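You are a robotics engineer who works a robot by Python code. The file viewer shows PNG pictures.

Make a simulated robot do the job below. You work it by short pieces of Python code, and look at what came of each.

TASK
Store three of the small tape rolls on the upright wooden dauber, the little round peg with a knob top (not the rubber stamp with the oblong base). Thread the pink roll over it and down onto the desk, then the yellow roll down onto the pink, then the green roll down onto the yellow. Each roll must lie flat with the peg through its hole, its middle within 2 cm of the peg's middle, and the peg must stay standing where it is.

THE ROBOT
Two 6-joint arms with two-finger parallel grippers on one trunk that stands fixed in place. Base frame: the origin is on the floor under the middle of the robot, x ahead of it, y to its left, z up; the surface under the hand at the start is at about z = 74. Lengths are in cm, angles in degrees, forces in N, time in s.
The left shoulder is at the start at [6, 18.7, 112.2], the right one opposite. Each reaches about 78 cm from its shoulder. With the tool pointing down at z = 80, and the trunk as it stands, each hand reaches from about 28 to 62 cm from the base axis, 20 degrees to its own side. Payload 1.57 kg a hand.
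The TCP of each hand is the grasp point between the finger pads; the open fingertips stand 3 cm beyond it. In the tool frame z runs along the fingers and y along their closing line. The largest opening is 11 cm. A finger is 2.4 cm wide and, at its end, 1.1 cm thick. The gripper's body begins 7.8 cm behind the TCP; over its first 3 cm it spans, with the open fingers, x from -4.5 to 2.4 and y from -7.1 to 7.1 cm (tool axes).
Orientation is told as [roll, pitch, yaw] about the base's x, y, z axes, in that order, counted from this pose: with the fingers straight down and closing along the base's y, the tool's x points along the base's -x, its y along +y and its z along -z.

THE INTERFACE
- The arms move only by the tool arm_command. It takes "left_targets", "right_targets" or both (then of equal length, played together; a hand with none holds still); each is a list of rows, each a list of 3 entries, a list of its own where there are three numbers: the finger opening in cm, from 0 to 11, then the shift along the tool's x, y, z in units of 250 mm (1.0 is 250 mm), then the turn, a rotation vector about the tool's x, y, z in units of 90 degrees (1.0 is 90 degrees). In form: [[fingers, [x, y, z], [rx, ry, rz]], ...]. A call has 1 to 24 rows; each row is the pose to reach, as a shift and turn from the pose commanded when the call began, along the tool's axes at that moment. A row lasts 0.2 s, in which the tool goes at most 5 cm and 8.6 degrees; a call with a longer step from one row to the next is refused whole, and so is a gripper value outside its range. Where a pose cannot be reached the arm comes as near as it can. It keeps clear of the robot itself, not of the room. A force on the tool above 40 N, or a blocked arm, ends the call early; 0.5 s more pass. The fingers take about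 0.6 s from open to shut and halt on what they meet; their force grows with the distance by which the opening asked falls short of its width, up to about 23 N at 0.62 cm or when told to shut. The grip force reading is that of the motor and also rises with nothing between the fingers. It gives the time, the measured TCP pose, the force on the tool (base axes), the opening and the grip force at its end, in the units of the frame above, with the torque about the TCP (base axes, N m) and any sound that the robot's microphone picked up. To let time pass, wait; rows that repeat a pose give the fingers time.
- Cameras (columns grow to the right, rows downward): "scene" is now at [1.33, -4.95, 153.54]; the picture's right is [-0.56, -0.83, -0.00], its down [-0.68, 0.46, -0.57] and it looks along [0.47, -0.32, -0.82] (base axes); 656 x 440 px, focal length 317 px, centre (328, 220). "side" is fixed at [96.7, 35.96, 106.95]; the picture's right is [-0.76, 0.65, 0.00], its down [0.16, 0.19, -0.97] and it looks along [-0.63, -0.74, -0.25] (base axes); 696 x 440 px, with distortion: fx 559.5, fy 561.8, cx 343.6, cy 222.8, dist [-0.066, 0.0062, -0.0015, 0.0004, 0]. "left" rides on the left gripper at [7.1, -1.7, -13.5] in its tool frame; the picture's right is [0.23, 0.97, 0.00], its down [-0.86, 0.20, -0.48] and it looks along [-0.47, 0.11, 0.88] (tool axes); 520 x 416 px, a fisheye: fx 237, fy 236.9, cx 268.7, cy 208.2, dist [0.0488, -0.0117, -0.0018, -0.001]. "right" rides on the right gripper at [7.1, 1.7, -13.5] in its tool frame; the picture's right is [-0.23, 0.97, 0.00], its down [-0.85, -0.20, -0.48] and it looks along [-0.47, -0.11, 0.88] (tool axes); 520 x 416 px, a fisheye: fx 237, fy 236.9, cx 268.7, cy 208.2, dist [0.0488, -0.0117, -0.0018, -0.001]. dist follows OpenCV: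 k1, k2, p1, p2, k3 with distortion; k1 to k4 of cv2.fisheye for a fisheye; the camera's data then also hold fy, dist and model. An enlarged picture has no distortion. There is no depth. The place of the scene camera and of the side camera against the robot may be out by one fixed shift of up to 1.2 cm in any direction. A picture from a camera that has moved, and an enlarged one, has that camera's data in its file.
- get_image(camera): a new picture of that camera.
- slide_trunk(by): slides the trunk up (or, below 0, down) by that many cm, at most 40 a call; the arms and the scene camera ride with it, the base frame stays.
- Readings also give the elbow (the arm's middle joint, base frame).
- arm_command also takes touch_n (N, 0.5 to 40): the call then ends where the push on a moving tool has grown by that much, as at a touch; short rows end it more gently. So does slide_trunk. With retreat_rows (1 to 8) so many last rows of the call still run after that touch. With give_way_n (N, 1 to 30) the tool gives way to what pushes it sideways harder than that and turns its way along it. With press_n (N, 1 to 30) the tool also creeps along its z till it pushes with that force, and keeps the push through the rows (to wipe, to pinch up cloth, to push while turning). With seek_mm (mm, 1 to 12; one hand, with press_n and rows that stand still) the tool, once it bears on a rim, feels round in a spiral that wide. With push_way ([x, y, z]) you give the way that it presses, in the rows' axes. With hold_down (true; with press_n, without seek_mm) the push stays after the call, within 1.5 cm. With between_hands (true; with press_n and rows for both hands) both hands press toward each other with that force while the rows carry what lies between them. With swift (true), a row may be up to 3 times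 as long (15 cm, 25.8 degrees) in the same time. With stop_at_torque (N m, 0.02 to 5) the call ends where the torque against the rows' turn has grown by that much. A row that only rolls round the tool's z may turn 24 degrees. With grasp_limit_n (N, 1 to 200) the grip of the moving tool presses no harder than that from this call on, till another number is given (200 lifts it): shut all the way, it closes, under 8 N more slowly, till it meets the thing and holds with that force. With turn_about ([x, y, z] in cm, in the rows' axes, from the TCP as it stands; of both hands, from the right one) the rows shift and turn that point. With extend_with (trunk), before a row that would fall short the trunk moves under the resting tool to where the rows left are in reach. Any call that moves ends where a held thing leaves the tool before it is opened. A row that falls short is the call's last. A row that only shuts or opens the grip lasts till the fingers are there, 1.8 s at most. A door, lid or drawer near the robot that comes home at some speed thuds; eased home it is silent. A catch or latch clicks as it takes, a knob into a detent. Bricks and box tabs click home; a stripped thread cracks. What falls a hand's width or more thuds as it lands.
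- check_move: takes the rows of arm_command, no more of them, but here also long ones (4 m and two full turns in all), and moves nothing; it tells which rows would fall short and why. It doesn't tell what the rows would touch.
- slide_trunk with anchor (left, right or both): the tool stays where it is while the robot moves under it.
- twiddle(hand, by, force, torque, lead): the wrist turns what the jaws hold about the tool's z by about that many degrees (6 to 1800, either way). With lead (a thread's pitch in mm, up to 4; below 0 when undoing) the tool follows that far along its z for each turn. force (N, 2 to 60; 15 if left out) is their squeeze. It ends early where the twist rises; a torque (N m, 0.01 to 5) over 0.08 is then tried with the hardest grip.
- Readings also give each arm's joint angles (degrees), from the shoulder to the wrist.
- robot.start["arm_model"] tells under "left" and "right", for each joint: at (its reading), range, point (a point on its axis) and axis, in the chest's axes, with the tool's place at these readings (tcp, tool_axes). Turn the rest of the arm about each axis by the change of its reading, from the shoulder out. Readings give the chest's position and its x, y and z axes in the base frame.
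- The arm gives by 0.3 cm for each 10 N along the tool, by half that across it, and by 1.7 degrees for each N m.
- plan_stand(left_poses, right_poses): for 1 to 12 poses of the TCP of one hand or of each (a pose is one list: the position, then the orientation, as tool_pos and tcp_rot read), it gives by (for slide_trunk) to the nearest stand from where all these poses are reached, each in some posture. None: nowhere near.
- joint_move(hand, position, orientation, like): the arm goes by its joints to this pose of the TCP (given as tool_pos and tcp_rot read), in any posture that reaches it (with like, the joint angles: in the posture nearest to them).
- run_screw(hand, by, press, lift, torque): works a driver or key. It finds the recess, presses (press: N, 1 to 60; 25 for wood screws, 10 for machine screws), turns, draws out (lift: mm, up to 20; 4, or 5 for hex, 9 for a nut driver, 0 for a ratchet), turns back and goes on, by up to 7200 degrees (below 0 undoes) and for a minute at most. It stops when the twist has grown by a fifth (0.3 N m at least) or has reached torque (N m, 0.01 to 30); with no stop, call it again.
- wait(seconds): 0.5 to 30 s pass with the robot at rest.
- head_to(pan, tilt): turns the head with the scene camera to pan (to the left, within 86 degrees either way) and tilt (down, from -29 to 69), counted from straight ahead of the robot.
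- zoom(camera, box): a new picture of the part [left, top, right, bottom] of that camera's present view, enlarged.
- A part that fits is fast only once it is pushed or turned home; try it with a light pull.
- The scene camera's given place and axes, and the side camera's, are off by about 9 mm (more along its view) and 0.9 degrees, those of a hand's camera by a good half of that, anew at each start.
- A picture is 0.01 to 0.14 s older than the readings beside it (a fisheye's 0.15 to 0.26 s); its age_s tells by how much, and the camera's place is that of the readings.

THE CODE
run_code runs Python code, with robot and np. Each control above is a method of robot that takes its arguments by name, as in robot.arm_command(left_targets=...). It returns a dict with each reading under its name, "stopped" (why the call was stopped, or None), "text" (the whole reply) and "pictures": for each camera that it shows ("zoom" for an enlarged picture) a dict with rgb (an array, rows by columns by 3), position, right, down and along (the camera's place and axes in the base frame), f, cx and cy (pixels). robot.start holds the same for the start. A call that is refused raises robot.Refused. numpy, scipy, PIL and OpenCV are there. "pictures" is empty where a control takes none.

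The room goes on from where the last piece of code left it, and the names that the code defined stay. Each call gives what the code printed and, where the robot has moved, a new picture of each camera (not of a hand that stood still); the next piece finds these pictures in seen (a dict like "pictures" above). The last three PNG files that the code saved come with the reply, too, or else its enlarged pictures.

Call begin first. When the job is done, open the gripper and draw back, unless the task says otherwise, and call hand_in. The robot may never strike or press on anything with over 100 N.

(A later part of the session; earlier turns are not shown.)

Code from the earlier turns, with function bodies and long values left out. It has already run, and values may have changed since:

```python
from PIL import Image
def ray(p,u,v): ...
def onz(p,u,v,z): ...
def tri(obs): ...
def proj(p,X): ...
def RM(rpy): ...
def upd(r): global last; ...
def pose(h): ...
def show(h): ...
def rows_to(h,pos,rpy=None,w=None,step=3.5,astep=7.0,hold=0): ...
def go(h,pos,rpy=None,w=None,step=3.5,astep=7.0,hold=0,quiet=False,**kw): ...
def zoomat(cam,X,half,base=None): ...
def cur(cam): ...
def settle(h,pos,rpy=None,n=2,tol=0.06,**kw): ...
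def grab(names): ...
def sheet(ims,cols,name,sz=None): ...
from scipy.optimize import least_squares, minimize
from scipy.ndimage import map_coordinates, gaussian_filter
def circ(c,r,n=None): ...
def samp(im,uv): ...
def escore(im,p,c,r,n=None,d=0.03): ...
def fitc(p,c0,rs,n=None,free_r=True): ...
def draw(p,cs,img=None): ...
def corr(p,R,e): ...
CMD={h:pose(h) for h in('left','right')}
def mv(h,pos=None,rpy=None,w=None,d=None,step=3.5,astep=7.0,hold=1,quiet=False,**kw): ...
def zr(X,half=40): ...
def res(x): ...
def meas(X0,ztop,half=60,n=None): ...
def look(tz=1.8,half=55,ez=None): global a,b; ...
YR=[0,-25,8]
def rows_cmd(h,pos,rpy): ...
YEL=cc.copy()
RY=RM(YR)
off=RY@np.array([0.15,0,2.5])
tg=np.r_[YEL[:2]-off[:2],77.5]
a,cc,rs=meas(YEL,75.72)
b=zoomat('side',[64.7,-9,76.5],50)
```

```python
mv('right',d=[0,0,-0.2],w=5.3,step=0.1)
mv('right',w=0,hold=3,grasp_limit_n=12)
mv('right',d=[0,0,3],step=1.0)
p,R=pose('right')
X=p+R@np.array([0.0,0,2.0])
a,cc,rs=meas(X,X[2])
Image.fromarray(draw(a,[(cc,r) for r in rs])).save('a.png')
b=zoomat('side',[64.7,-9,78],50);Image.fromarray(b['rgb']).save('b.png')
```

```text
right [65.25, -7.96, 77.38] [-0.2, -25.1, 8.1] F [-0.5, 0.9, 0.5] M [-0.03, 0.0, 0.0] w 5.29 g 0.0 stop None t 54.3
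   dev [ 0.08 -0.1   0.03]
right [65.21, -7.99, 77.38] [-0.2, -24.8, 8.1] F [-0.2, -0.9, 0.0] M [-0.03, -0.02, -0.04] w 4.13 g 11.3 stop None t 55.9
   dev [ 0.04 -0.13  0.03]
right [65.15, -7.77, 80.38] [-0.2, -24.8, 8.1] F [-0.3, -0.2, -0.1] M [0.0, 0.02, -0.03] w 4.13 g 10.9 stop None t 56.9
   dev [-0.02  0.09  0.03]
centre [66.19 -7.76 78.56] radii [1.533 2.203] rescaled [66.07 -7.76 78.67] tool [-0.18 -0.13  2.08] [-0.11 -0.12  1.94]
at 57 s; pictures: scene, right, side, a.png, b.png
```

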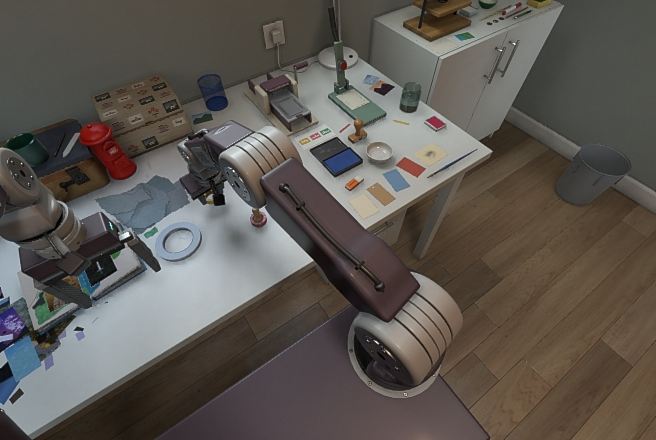

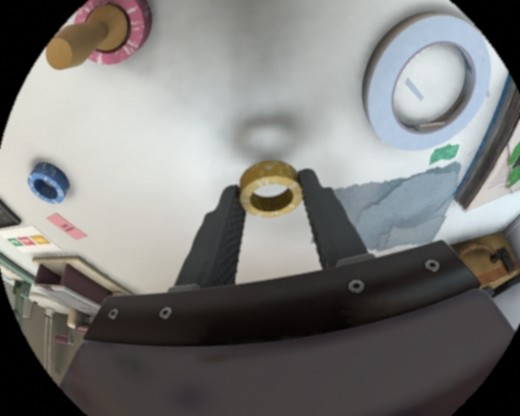

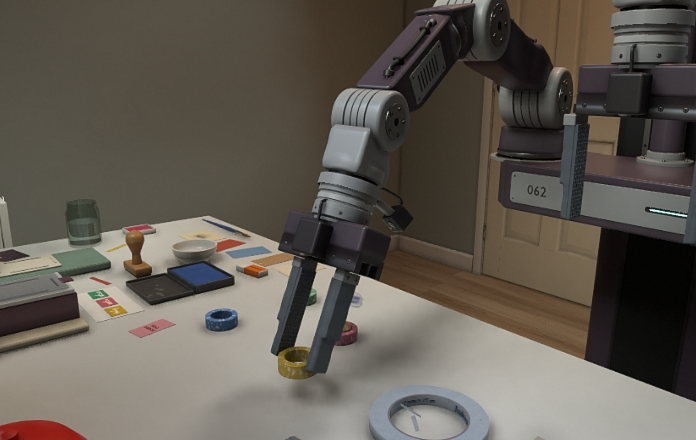

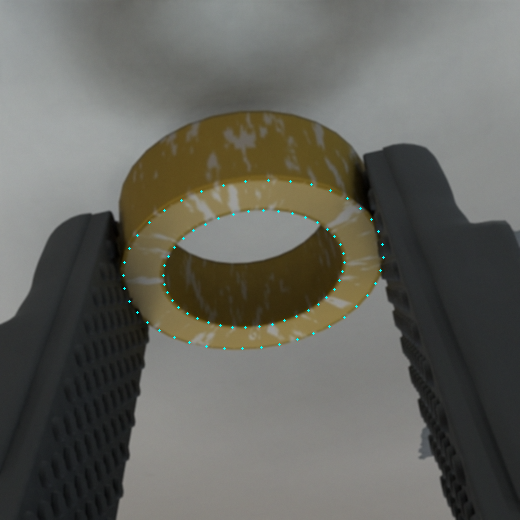

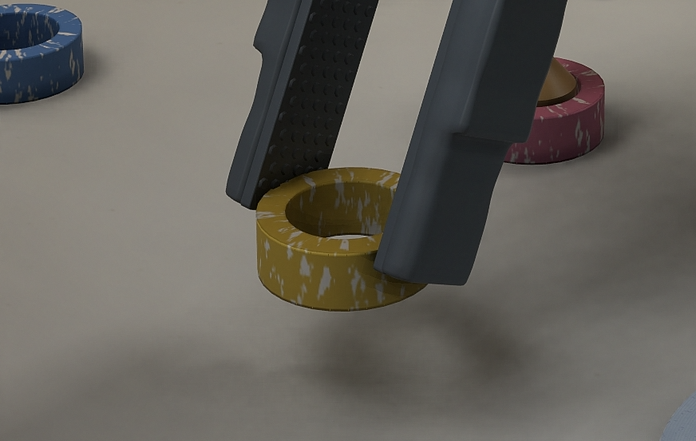

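```python
def fitpose(p,c0,n0=(0,0),rs=(1.505,2.2)):
    o=p['position'];
    x=np.r_[c0,np.array(n0)/30.]
    def nn(x): return np.array([np.tan(np.radians(x[3]*30)),np.tan(np.radians(x[4]*30)),1])
    for sg,d in((2.5,0.05),(1.2,0.025),(1.0,0.02)):
        im=gaussian_filter(p['rgb'].astype(float),(sg,sg,0))
        f=lambda x:-sum(escore(im,p,x[:3],r,nn(x),d) for r in rs)
        x=minimize(f,x,method='Nelder-Mead',options=dict(initial_simplex=np.vstack([x,x+0.05*np.eye(5)]),xatol=1e-3,fatol=1e-5,maxiter=1500)).x
    return x[:3],nn(x),x[3:]*30
c,n,t=fitpose(a,np.array([66.07,-7.76,78.67]));print('hand',c.round(2),t.round(1))
Image.fromarray(draw(a,[(c,1.505,n),(c,2.2,n)])).save('a.png')
c0=onz(b,343,210,78.1);c,n2,t=fitpose(b,c0);print('side',c.round(2),t.round(1))
Image.fromarray(draw(b,[(c,1.505,n2),(c,2.2,n2)])).save('b.png')
```

```text
hand [66.08 -7.77 78.65] [-0.3  0.1]
side [64.75 -9.07 78.13] [-0.1  0.6]
at 57 s; pictures: a.png, b.png
```

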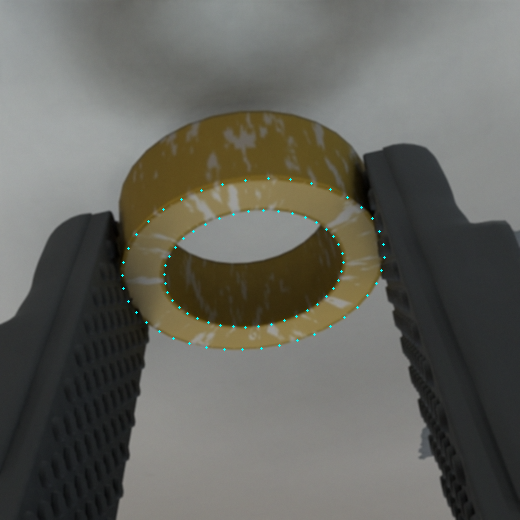

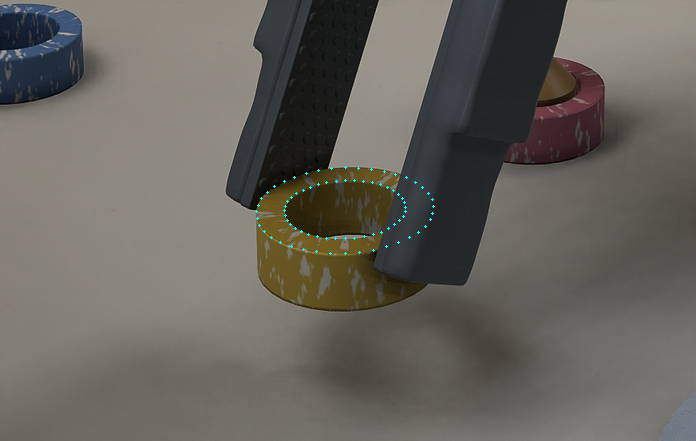

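```python
PEG=np.array([53.8,-15.47,80.3])
EZ=np.array([-0.08,-0.05,1.98])
off=RY@EZ;print(off)
mv('right',d=[-1.5,0,7.5],step=1.5,quiet=True)
mv('right',[PEG[0]-off[0],PEG[1]-off[1],87.5],step=1.5,quiet=True)
mv('right',d=[0,0,-3.0],step=0.8)
def look2(EZ,pegfit=True):
    global a,b
    p,R=pose('right'); X=p+R@EZ
    a=zr(X,55)
    c,n,t=fitpose(a,X)
    pc,pr=fitc(a,PEG,[0.70])
    print('hand: roll',c.round(2),'tilt',t.round(1),'peg',pc.round(2),pr.round(3),'peg-roll',(pc-c).round(2))
    b=zoomat('side',[53.2,-15.7,78.5],45)
    ps,_=fitc(b,onz(b,353.5,158,79.8),[0.7])
    cs,rs=fitc(b,ps+(c-PEG)*[0,0,1],[1.505,2.2])
    print('side: peg-roll lateral',round(float((ps-cs)[:2]@[-0.77,0.64]),2),(ps-cs).round(2),rs.round(2))
    Image.fromarray(draw(a,[(c,1.505,n),(c,2.2,n),(pc,pr[0])])).save('a.png');Image.fromarray(draw(b,[(cs,rs[0]),(cs,rs[1]),(ps,0.7)])).save('b.png')
    return c,pc
c,pc=look2(EZ)
```

```text
[ 0.9073983   0.07703514 -1.76067996]
right [52.95, -15.78, 84.36] [-0.1, -25.1, 8.1] F [0.2, -0.6, -1.1] M [-0.01, 0.01, -0.01] w 4.13 g 11.4 stop None t 62.1
   dev [ 0.06 -0.23 -0.14]
hand: roll [ 54.01 -15.7   82.57] tilt [-0.8 -0. ] peg [ 53.81 -15.48  80.3 ] [0.831] peg-roll [-0.2   0.22 -2.27]
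side: peg-roll lateral -0.06 [ 0.88  0.96 -2.27] [1.89 1.89]
at 62 s; pictures: scene, right, side, a.png, b.png
```

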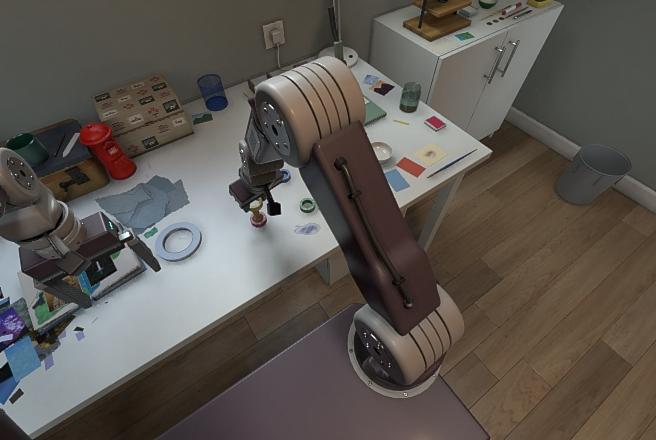

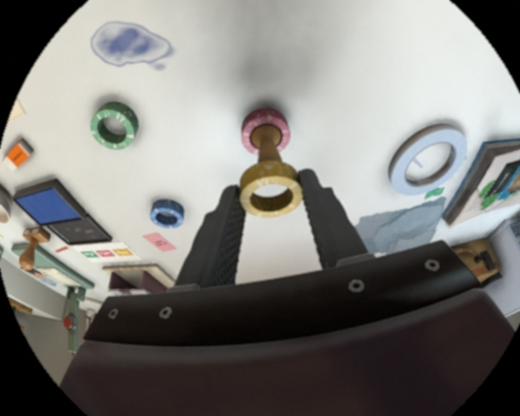

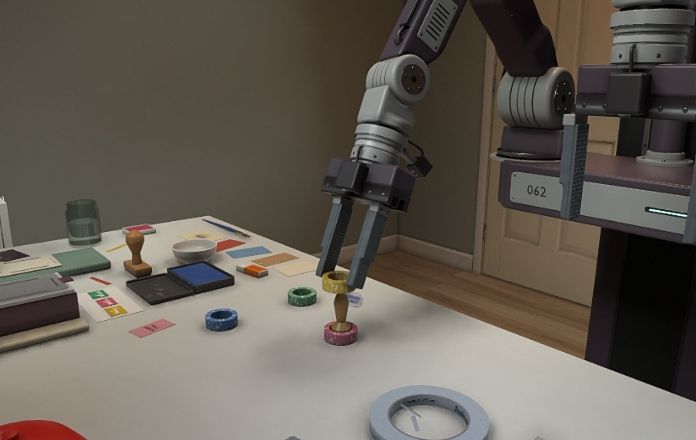

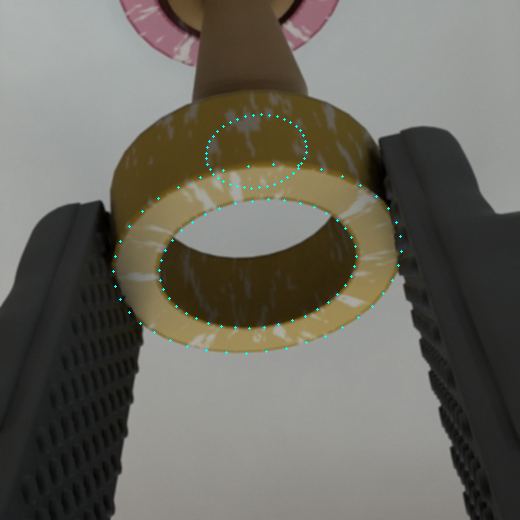

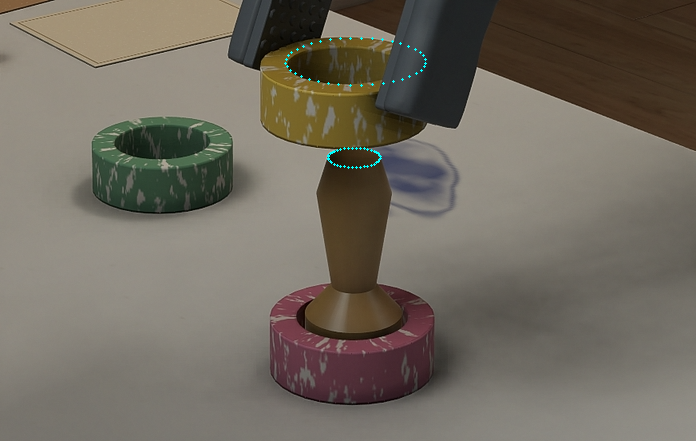

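```python
mv('right',d=[-0.12,0.12,0])
mv('right',d=[0,0,-2.8],step=0.3,touch_n=3)
def look3(EZ):
    global a,b
    p,R=pose('right'); X=p+R@EZ
    a=zr(X,55)
    c,n,t=fitpose(a,X)
    pc,pr=fitc(a,PEG,[0.70])
    print('hand: roll',c.round(2),'tilt',t.round(1),'peg',pc.round(2),pr.round(3),'peg-roll',(pc-c).round(2))
    b=zoomat('side',[53.2,-15.7,78.5],45)
    Image.fromarray(draw(a,[(c,1.505,n),(c,2.2,n),(pc,pr[0])])).save('a.png');Image.fromarray(b['rgb']).save('b.png')
    return c,pc
c,pc=look3(EZ)
```

```text
right [52.87, -15.69, 84.37] [-0.2, -25.1, 8.2] F [-0.1, -0.4, -0.6] M [-0.01, 0.04, 0.02] w 4.13 g 10.9 stop None t 62.6
   dev [ 0.1  -0.26 -0.13]
right [52.84, -15.62, 81.75] [-0.2, -25.1, 8.2] F [0.3, -0.3, -0.5] M [-0.01, -0.05, 0.0] w 4.13 g 11.8 stop None t 65.2
   dev [ 0.07 -0.19  0.05]
hand: roll [ 53.9  -15.54  79.85] tilt [-0.7 -0.1] peg [ 53.49 -15.45  80.3 ] [0.699] peg-roll [-0.41  0.09  0.45]
at 65 s; pictures: scene, right, side, a.png, b.png
```

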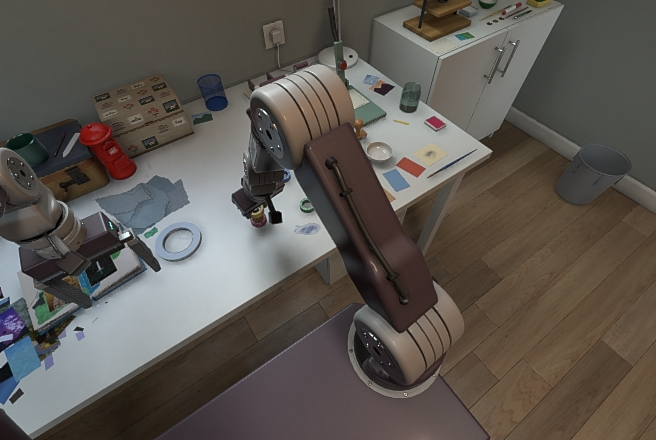

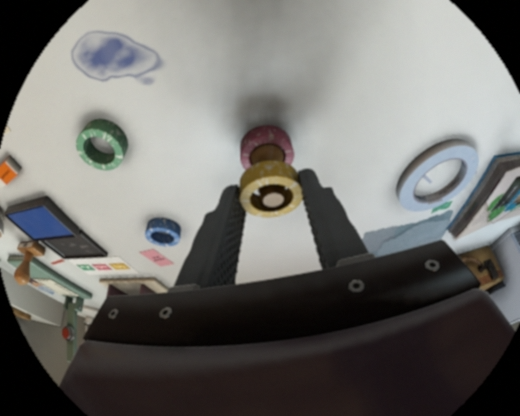

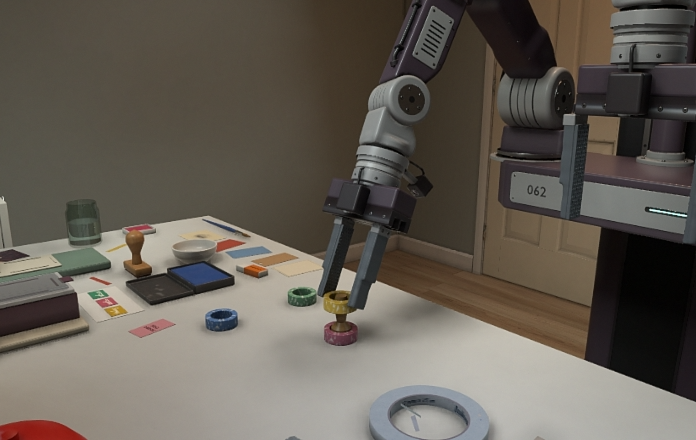

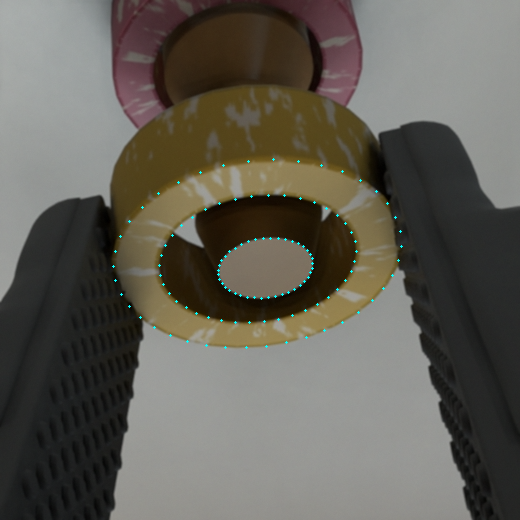

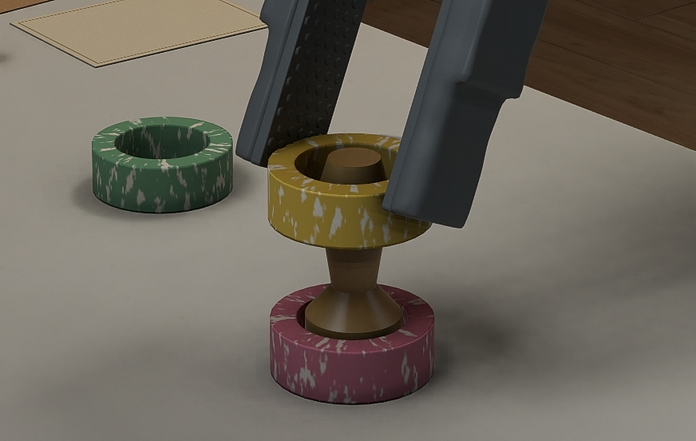

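```python
mv('right',d=[-0.05,0.04,-2.3],step=0.2,touch_n=3)
c,pc=look3(EZ)
```

```text
right [52.89, -15.5, 79.4] [-0.1, -24.9, 8.0] F [0.1, 0.0, -0.8] M [-0.01, -0.02, -0.01] w 4.13 g 10.8 stop None t 68.0
   dev [ 0.17 -0.11  0.  ]
hand: roll [ 53.79 -15.32  77.43] tilt [-0.2  0.1] peg [ 52.81 -14.69  80.3 ] [0.] peg-roll [-0.98  0.63  2.87]
at 68 s; pictures: scene, right, side, a.png, b.png
```

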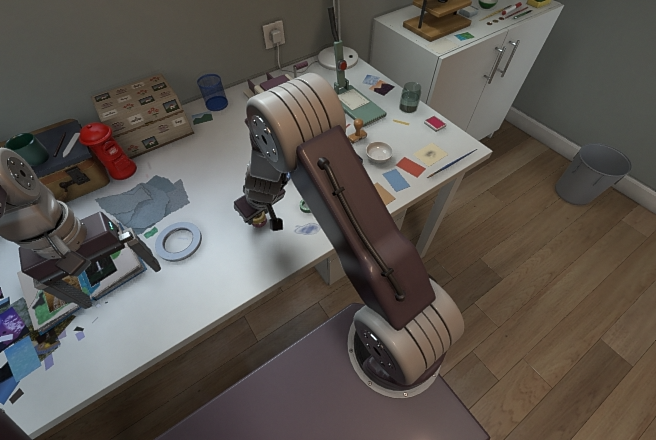

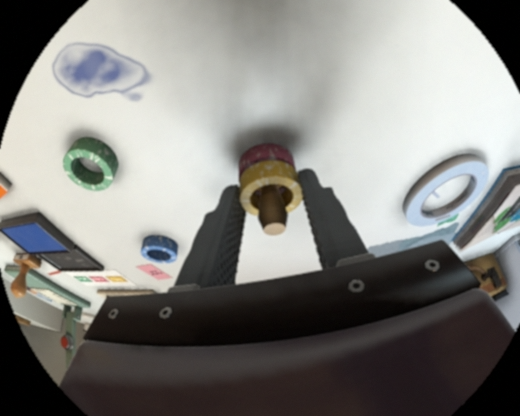

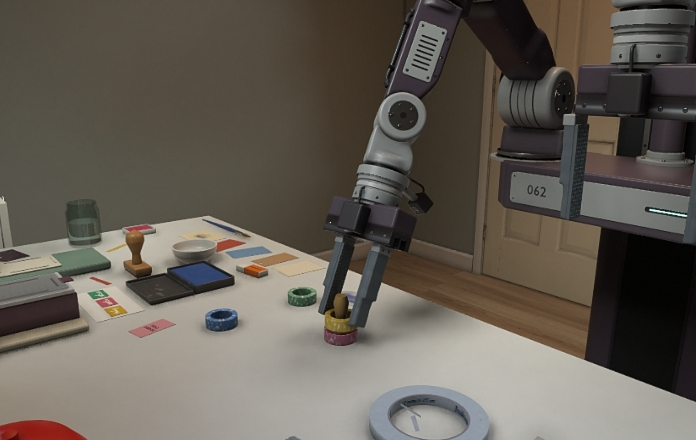

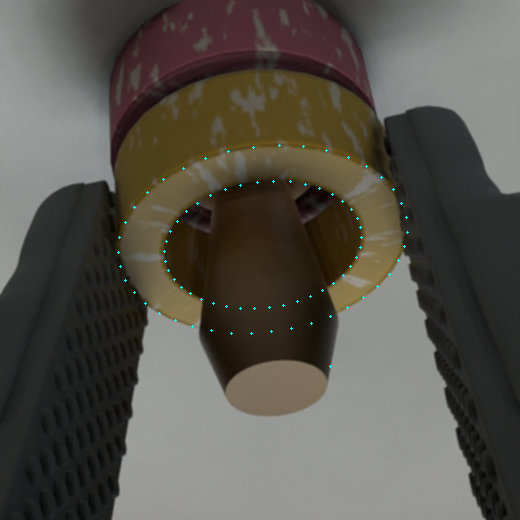

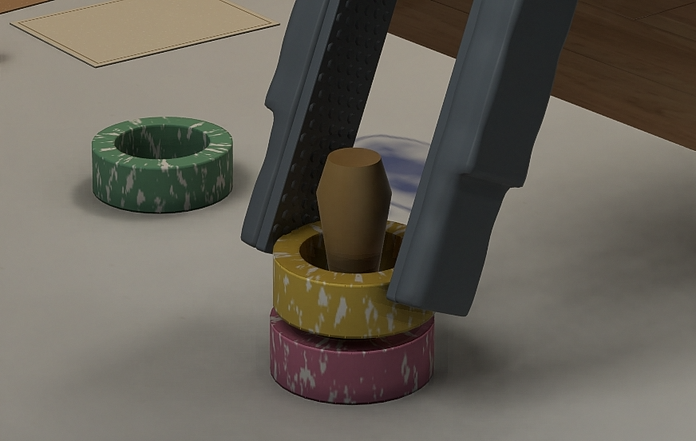

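```python
mv('right',d=[0.03,-0.07,-0.8],step=0.08,touch_n=2.5)
c,pc=look3(EZ)
```

```text
right [52.8, -15.56, 79.0] [-0.1, -24.9, 8.1] F [-0.8, -0.4, 0.8] M [-0.01, -0.01, 0.0] w 4.13 g 11.3 stop stopped in row 8 (right hand): the force on the tool changed by as much as was asked; the commanded pose now lies on the row's line, as far along as the tool got t 70.2
   dev [ 0.05 -0.1   0.4 ]
hand: roll [ 53.9  -15.31  77.05] tilt [-0.8  0.2] peg [ 53.44 -15.35  80.3 ] [0.692] peg-roll [-0.46 -0.05  3.25]
at 70 s; pictures: scene, right, side, a.png, b.png
```

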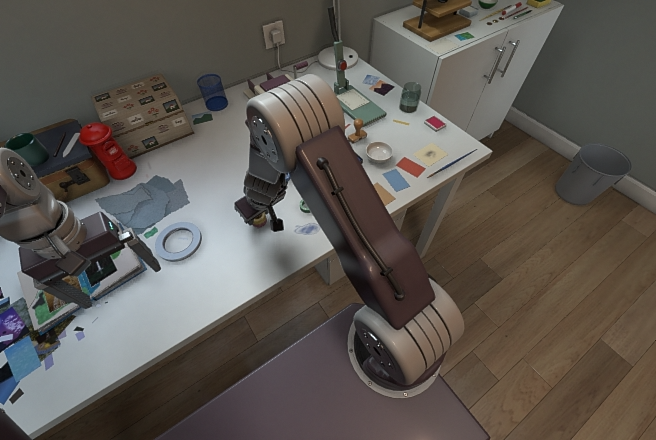

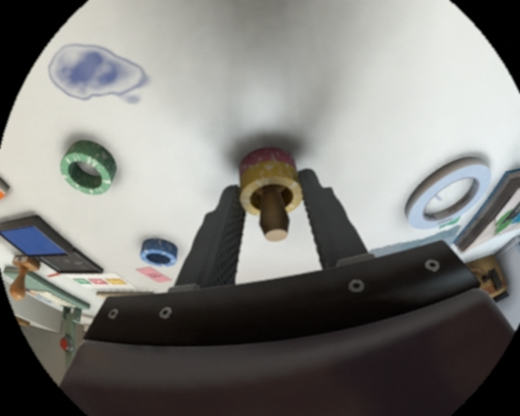

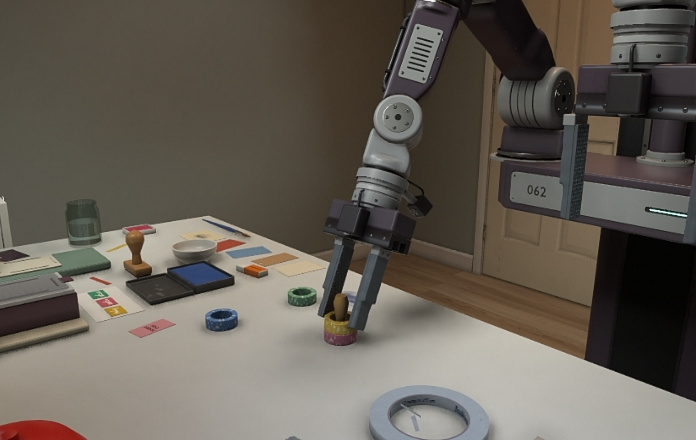

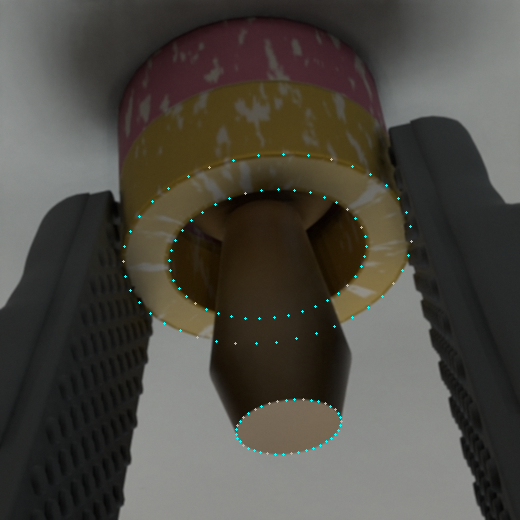

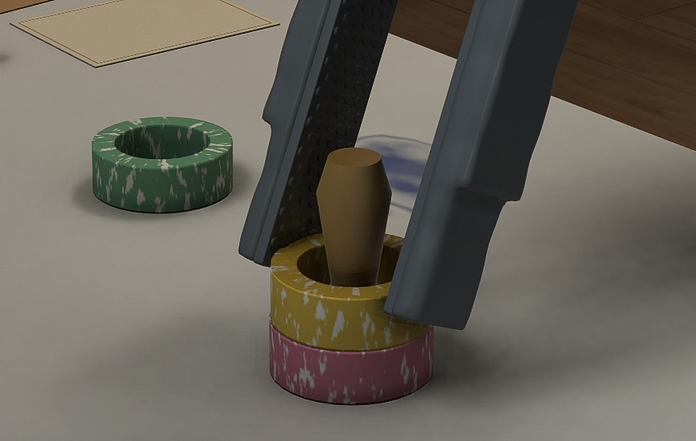

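```python
mv('right',w=4.9,hold=1,quiet=True)
mv('right',w=6.6,hold=1)
mv('right',d=[0,0,9],step=1.5)
b0=zoomat('side',[53.2,-15.7,78.5],45);Image.fromarray(b0['rgb']).save('c.png')
GR=np.array([50.25,-29.0,75.7])
mv('right',[50.25,-29,87],[0,0,0],step=2.5,astep=5,quiet=True)
mv('right',[50.25,-29,80.3],step=1.5)
a,cc,rs=meas(GR,75.7)
Image.fromarray(draw(a,[(cc,r) for r in rs])).save('a.png')
```

```text
right [52.78, -15.57, 79.09] [-0.1, -24.8, 8.1] F [-0.3, 0.6, -0.2] M [-0.01, -0.02, -0.04] w 6.66 g 0.0 stop None t 72.0
   dev [-0.02 -0.01  0.09]
right [52.65, -15.59, 87.91] [-0.1, -24.8, 8.1] F [-0.7, 0.2, -1.0] M [-0.04, -0.01, 0.01] w 6.66 g 0.0 stop None t 73.7
   dev [-0.15 -0.03 -0.09]
right [50.2, -28.95, 80.28] [-0.2, 0.0, -0.1] F [-0.2, 1.2, -0.5] M [-0.02, 0.02, 0.02] w 6.66 g 0.0 stop None t 77.3
   dev [-0.05  0.05 -0.02]
centre [ 50.18 -29.01  75.7 ] radii [1.499 2.192] rescaled [ 50.2  -29.01  75.66] tool [ 0.02 -0.04  4.58] [ 0.   -0.04  4.62]
at 77 s; pictures: scene, right, side, c.png, a.png
```

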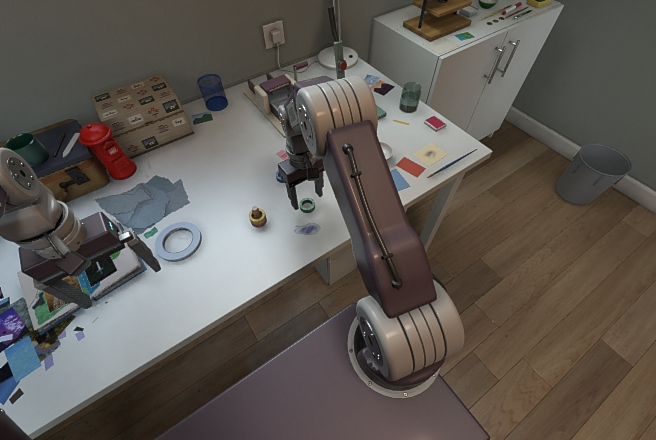

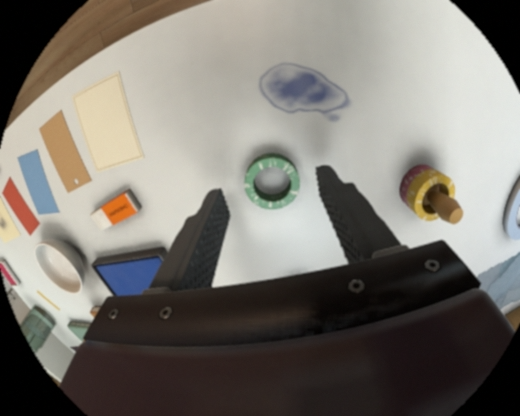

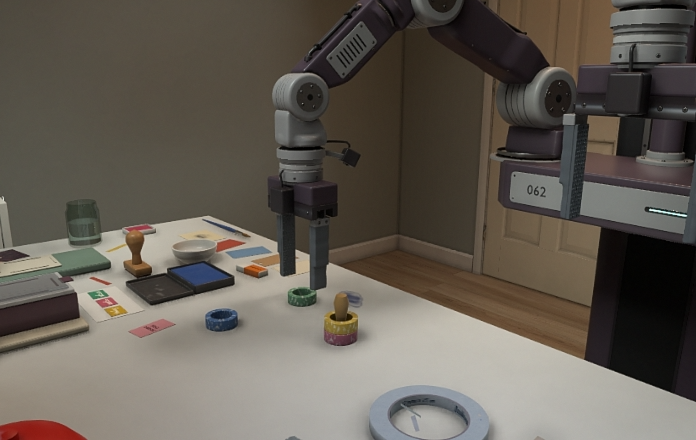

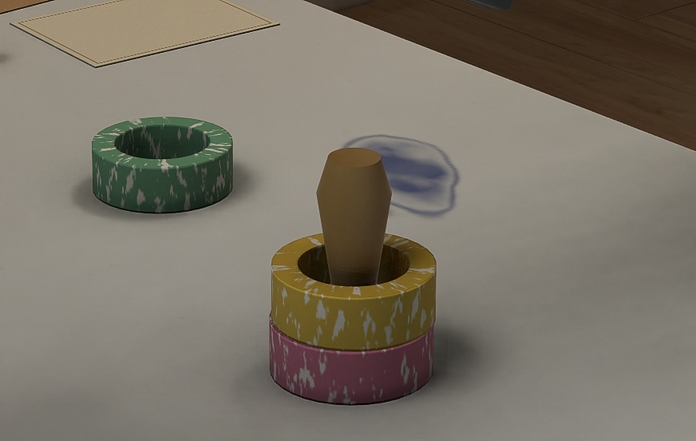

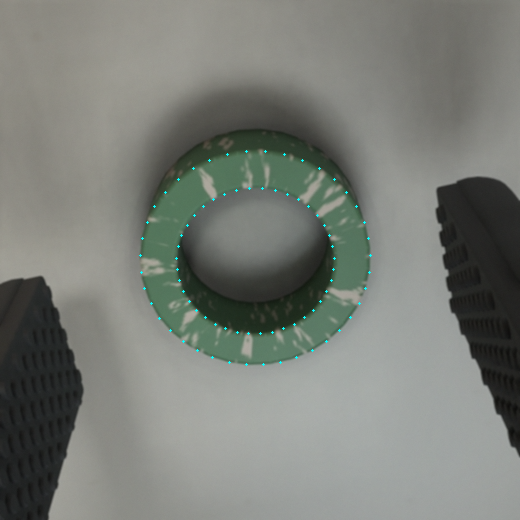

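```python
r=mv('right',d=[0,0,-2.85],step=0.3,touch_n=3)
if not r['stopped']:
    mv('right',w=5.2,quiet=True)
    mv('right',w=0,hold=3,grasp_limit_n=12)
    mv('right',d=[0,0,3],step=1.0)
p,R=pose('right')
X=p+R@np.array([0,0,1.75]);a=zr(X,55);c,n,t=fitpose(a,X);print(c,t,R.T@(c-p))
Image.fromarray(draw(a,[(c,1.505,n),(c,2.2,n)])).save('a.png')
b=zoomat('side',[50,-29,77],40);Image.fromarray(b['rgb']).save('b.png')
```

```text
right [50.31, -28.93, 77.41] [-0.2, 0.0, -0.1] F [-0.2, -0.4, 0.9] M [-0.01, -0.02, 0.01] w 6.66 g 0.1 stop None t 79.7
   dev [ 0.06  0.07 -0.04]
right [50.33, -28.94, 77.43] [-0.3, 0.1, -0.2] F [0.6, -0.3, -0.7] M [0.0, 0.01, -0.01] w 4.26 g 10.6 stop None t 82.9
   dev [ 0.08  0.06 -0.02]
right [50.17, -28.94, 80.4] [-0.3, 0.1, -0.2] F [-0.8, 0.6, -0.3] M [-0.04, 0.01, 0.03] w 4.26 g 10.7 stop None t 83.9
   dev [-0.08  0.06 -0.05]
[ 50.16451867 -28.87837863  78.79436376] [ 0.1947348  -0.33845247] [0.00289402 0.07000811 1.60529918]
at 84 s; pictures: scene, right, side, a.png, b.png
```

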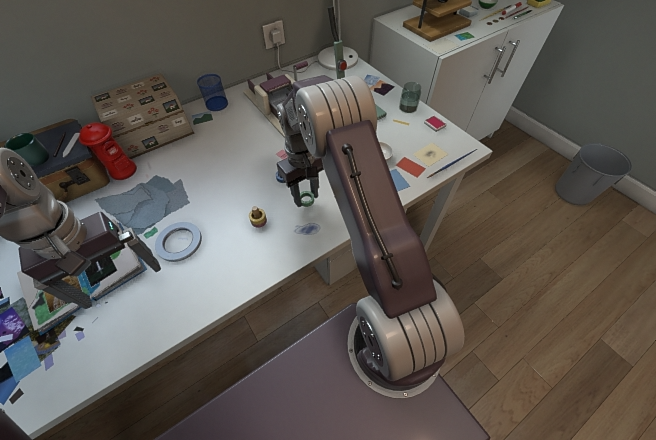

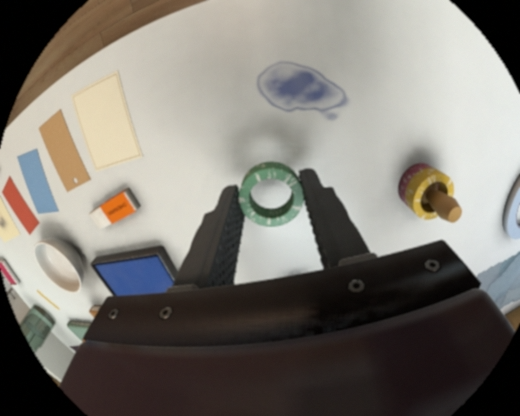

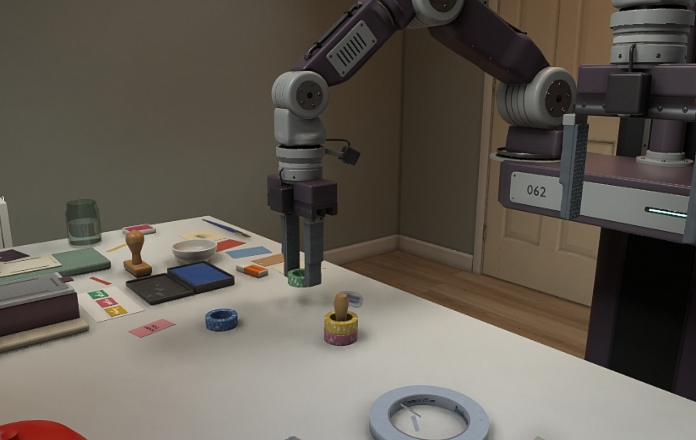

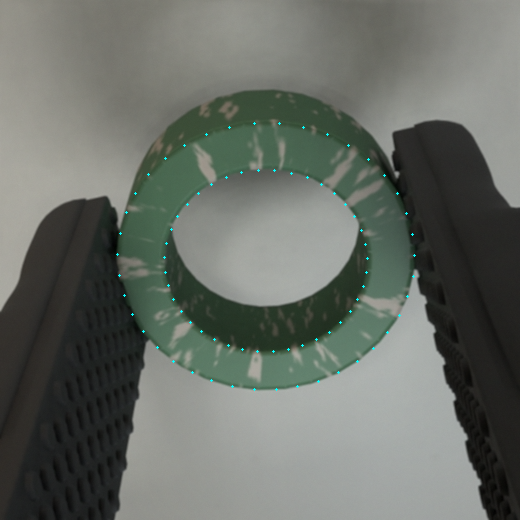

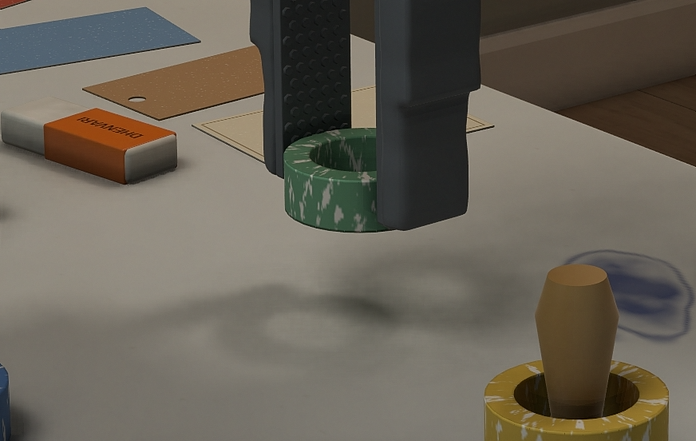

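```python
EZ=np.array([0,0,1.7])
mv('right',d=[0,0,6.5],step=2,quiet=True)
mv('right',[53.85,-15.42,87],step=2,quiet=True)
mv('right',d=[0,0,-2.5],step=0.8)
c,pc=look3(EZ)
```

```text
right [53.83, -15.55, 84.38] [0.1, 0.0, -0.1] F [-0.1, 0.7, -0.1] M [-0.04, -0.04, -0.03] w 4.26 g 10.5 stop None t 88.4
   dev [-0.02 -0.13 -0.12]
hand: roll [ 53.68 -15.47  82.7 ] tilt [-0.3 -0.9] peg [ 53.53 -15.33  80.3 ] [0.667] peg-roll [-0.14  0.14 -2.4 ]
at 88 s; pictures: scene, right, side, a.png, b.png
```

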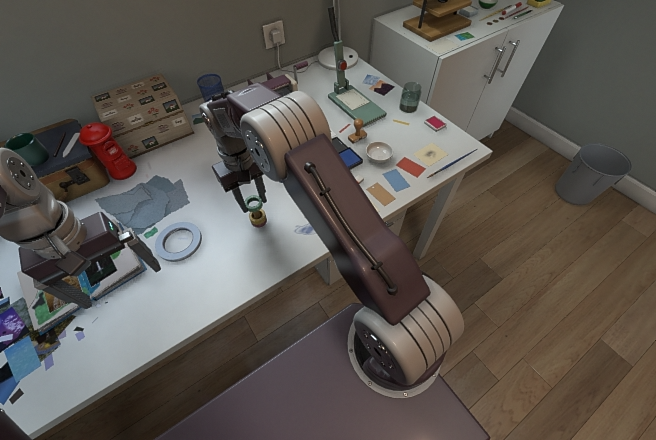

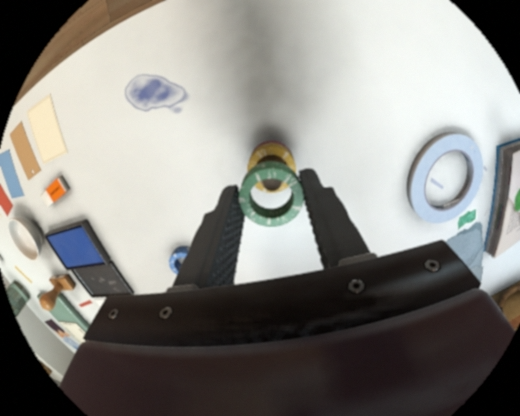

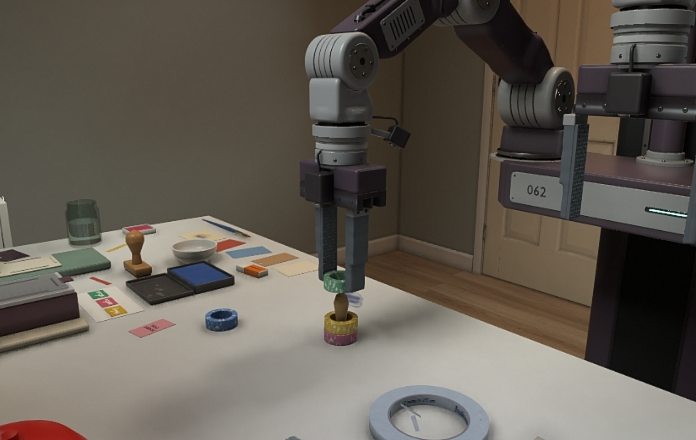

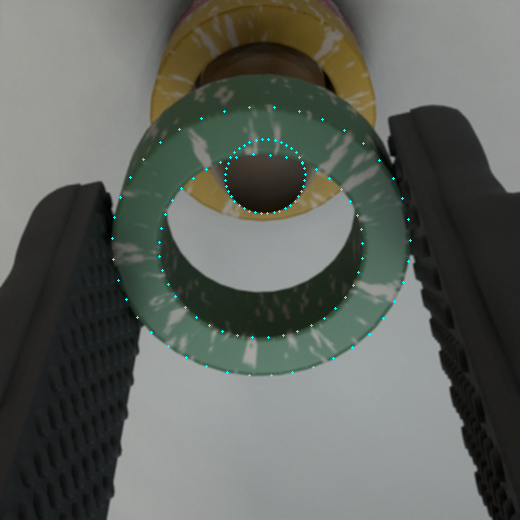

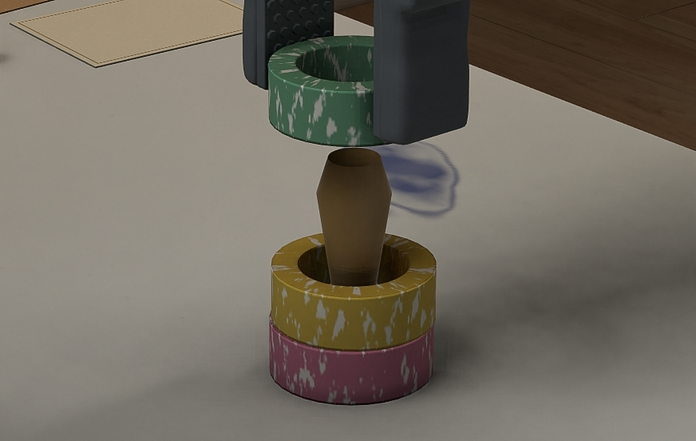

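```python
mv('right',d=[0.05,0.09,0],quiet=True)
mv('right',d=[0,0,-3.3],step=0.25,touch_n=3)
c,pc=look3(EZ)
```

```text
right [54.03, -15.27, 81.1] [0.1, 0.0, -0.1] F [0.0, 0.7, 0.0] M [0.02, 0.03, 0.0] w 4.26 g 10.6 stop None t 92.0
   dev [ 0.13  0.06 -0.1 ]
hand: roll [ 53.9  -15.26  79.39] tilt [-0.4 -0.5] peg [ 53.72 -15.42  80.3 ] [0.701] peg-roll [-0.18 -0.16  0.91]
at 92 s; pictures: scene, right, side, a.png, b.png
```

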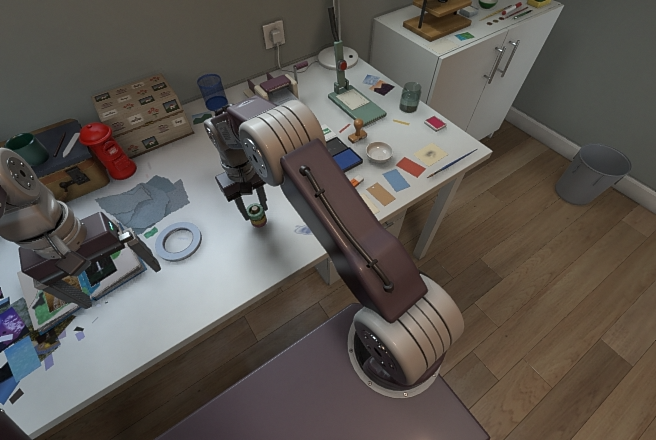

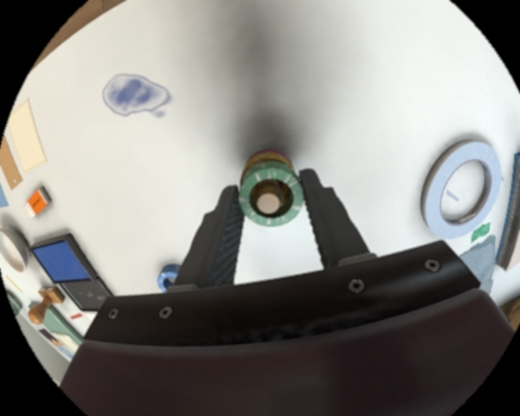

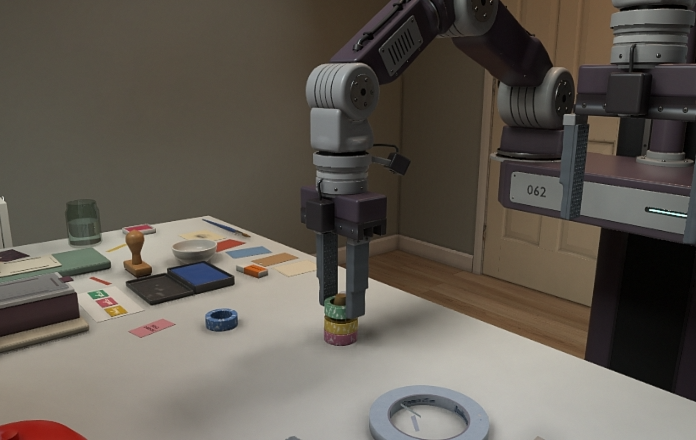

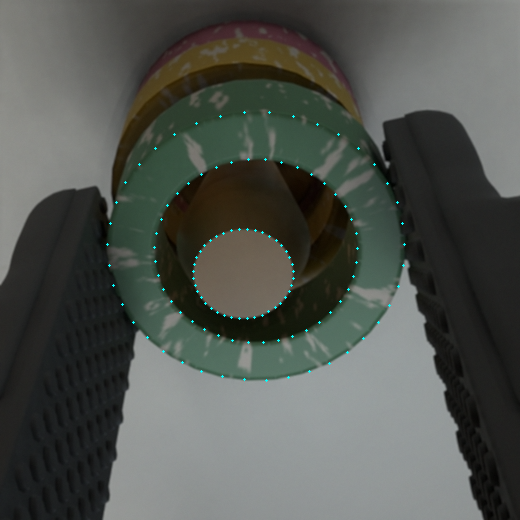

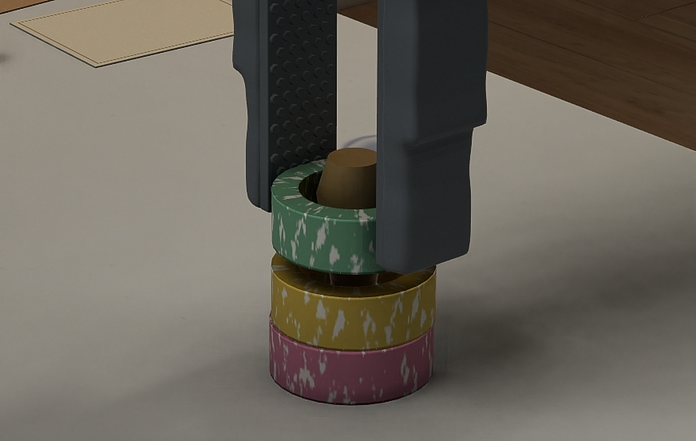

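```python
mv('right',d=[-0.05,-0.09,-1.1],step=0.08,touch_n=2.5)
c,pc=look3(EZ)
```

```text
right [53.93, -15.35, 80.4] [0.1, 0.0, -0.1] F [0.6, -0.3, 0.0] M [0.0, 0.01, 0.01] w 4.26 g 10.3 stop stopped in row 11 (right hand): the force on the tool changed by as much as was asked; the commanded pose now lies on the row's line, as far along as the tool got t 94.8
   dev [0.08 0.07 0.3 ]
hand: roll [ 53.75 -15.36  78.57] tilt [-0.7 -0.7] peg [ 53.63 -15.38  80.3 ] [0.694] peg-roll [-0.12 -0.02  1.73]
at 95 s; pictures: scene, right, side, a.png, b.png
```

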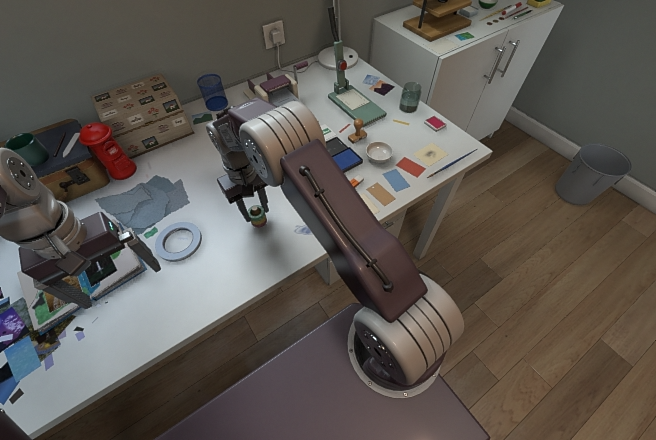

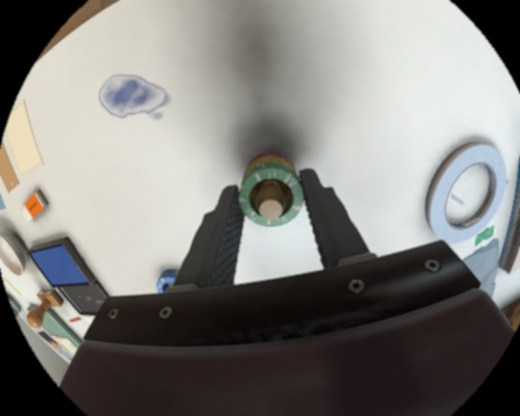

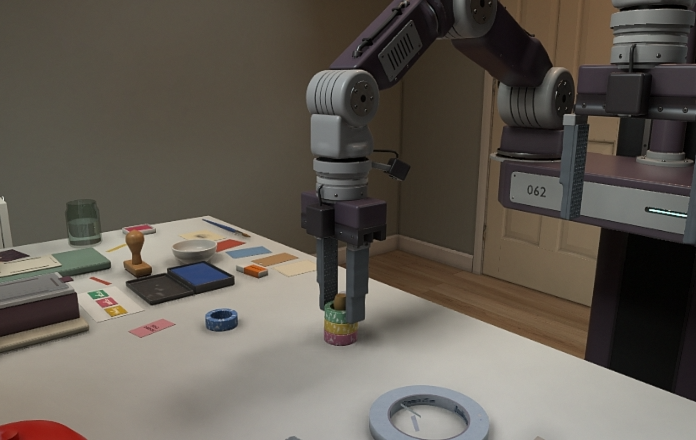

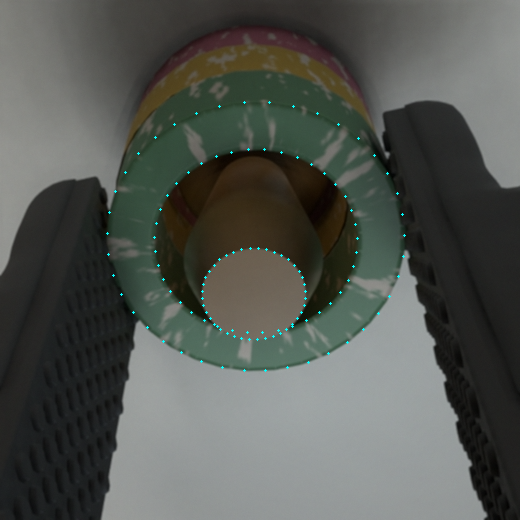

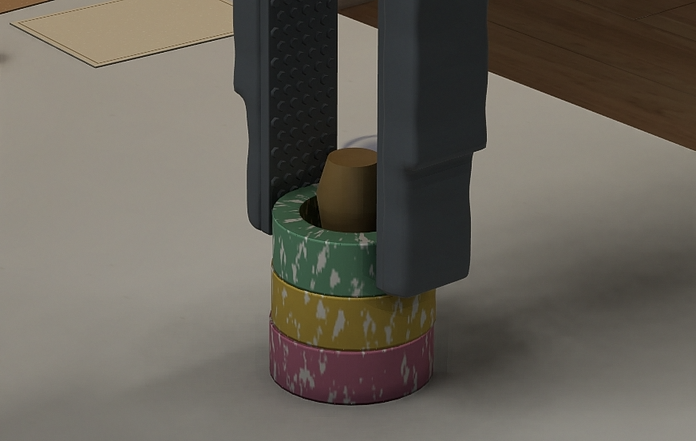

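```python
mv('right',w=5.0,hold=1,quiet=True)
mv('right',w=8,hold=1)
mv('right',d=[0,0,10],step=1.5,quiet=True)
a=zr([53.7,-15.4,78],35);Image.fromarray(a['rgb']).save('a.png')
mv('right',[44,-30,98],w=11,step=2.5)
upd(robot.wait(seconds=2))
b=zoomat('side',[53.2,-15.7,78.5],45);Image.fromarray(b['rgb']).save('b.png')
s1=cur('side')['rgb'];s0=robot.start['pictures']['side']['rgb']
Image.fromarray(np.vstack([s0[180:],s1[180:]])).save('c.png')
```

```text
right [53.9, -15.5, 80.32] [0.1, 0.1, -0.1] F [-0.8, -0.7, -0.8] M [0.02, 0.01, 0.01] w 7.97 g 0.1 stop None t 96.3
   dev [-0.03 -0.15 -0.08]
right [43.98, -29.98, 98.26] [0.2, 0.1, -0.1] F [0.6, 0.2, 0.4] M [0.0, 0.0, 0.03] w 10.97 g 0.0 stop None t 100.3
   dev [-0.02  0.02  0.26]
at 102 s; pictures: scene, right, side, a.png, b.png, c.png
```

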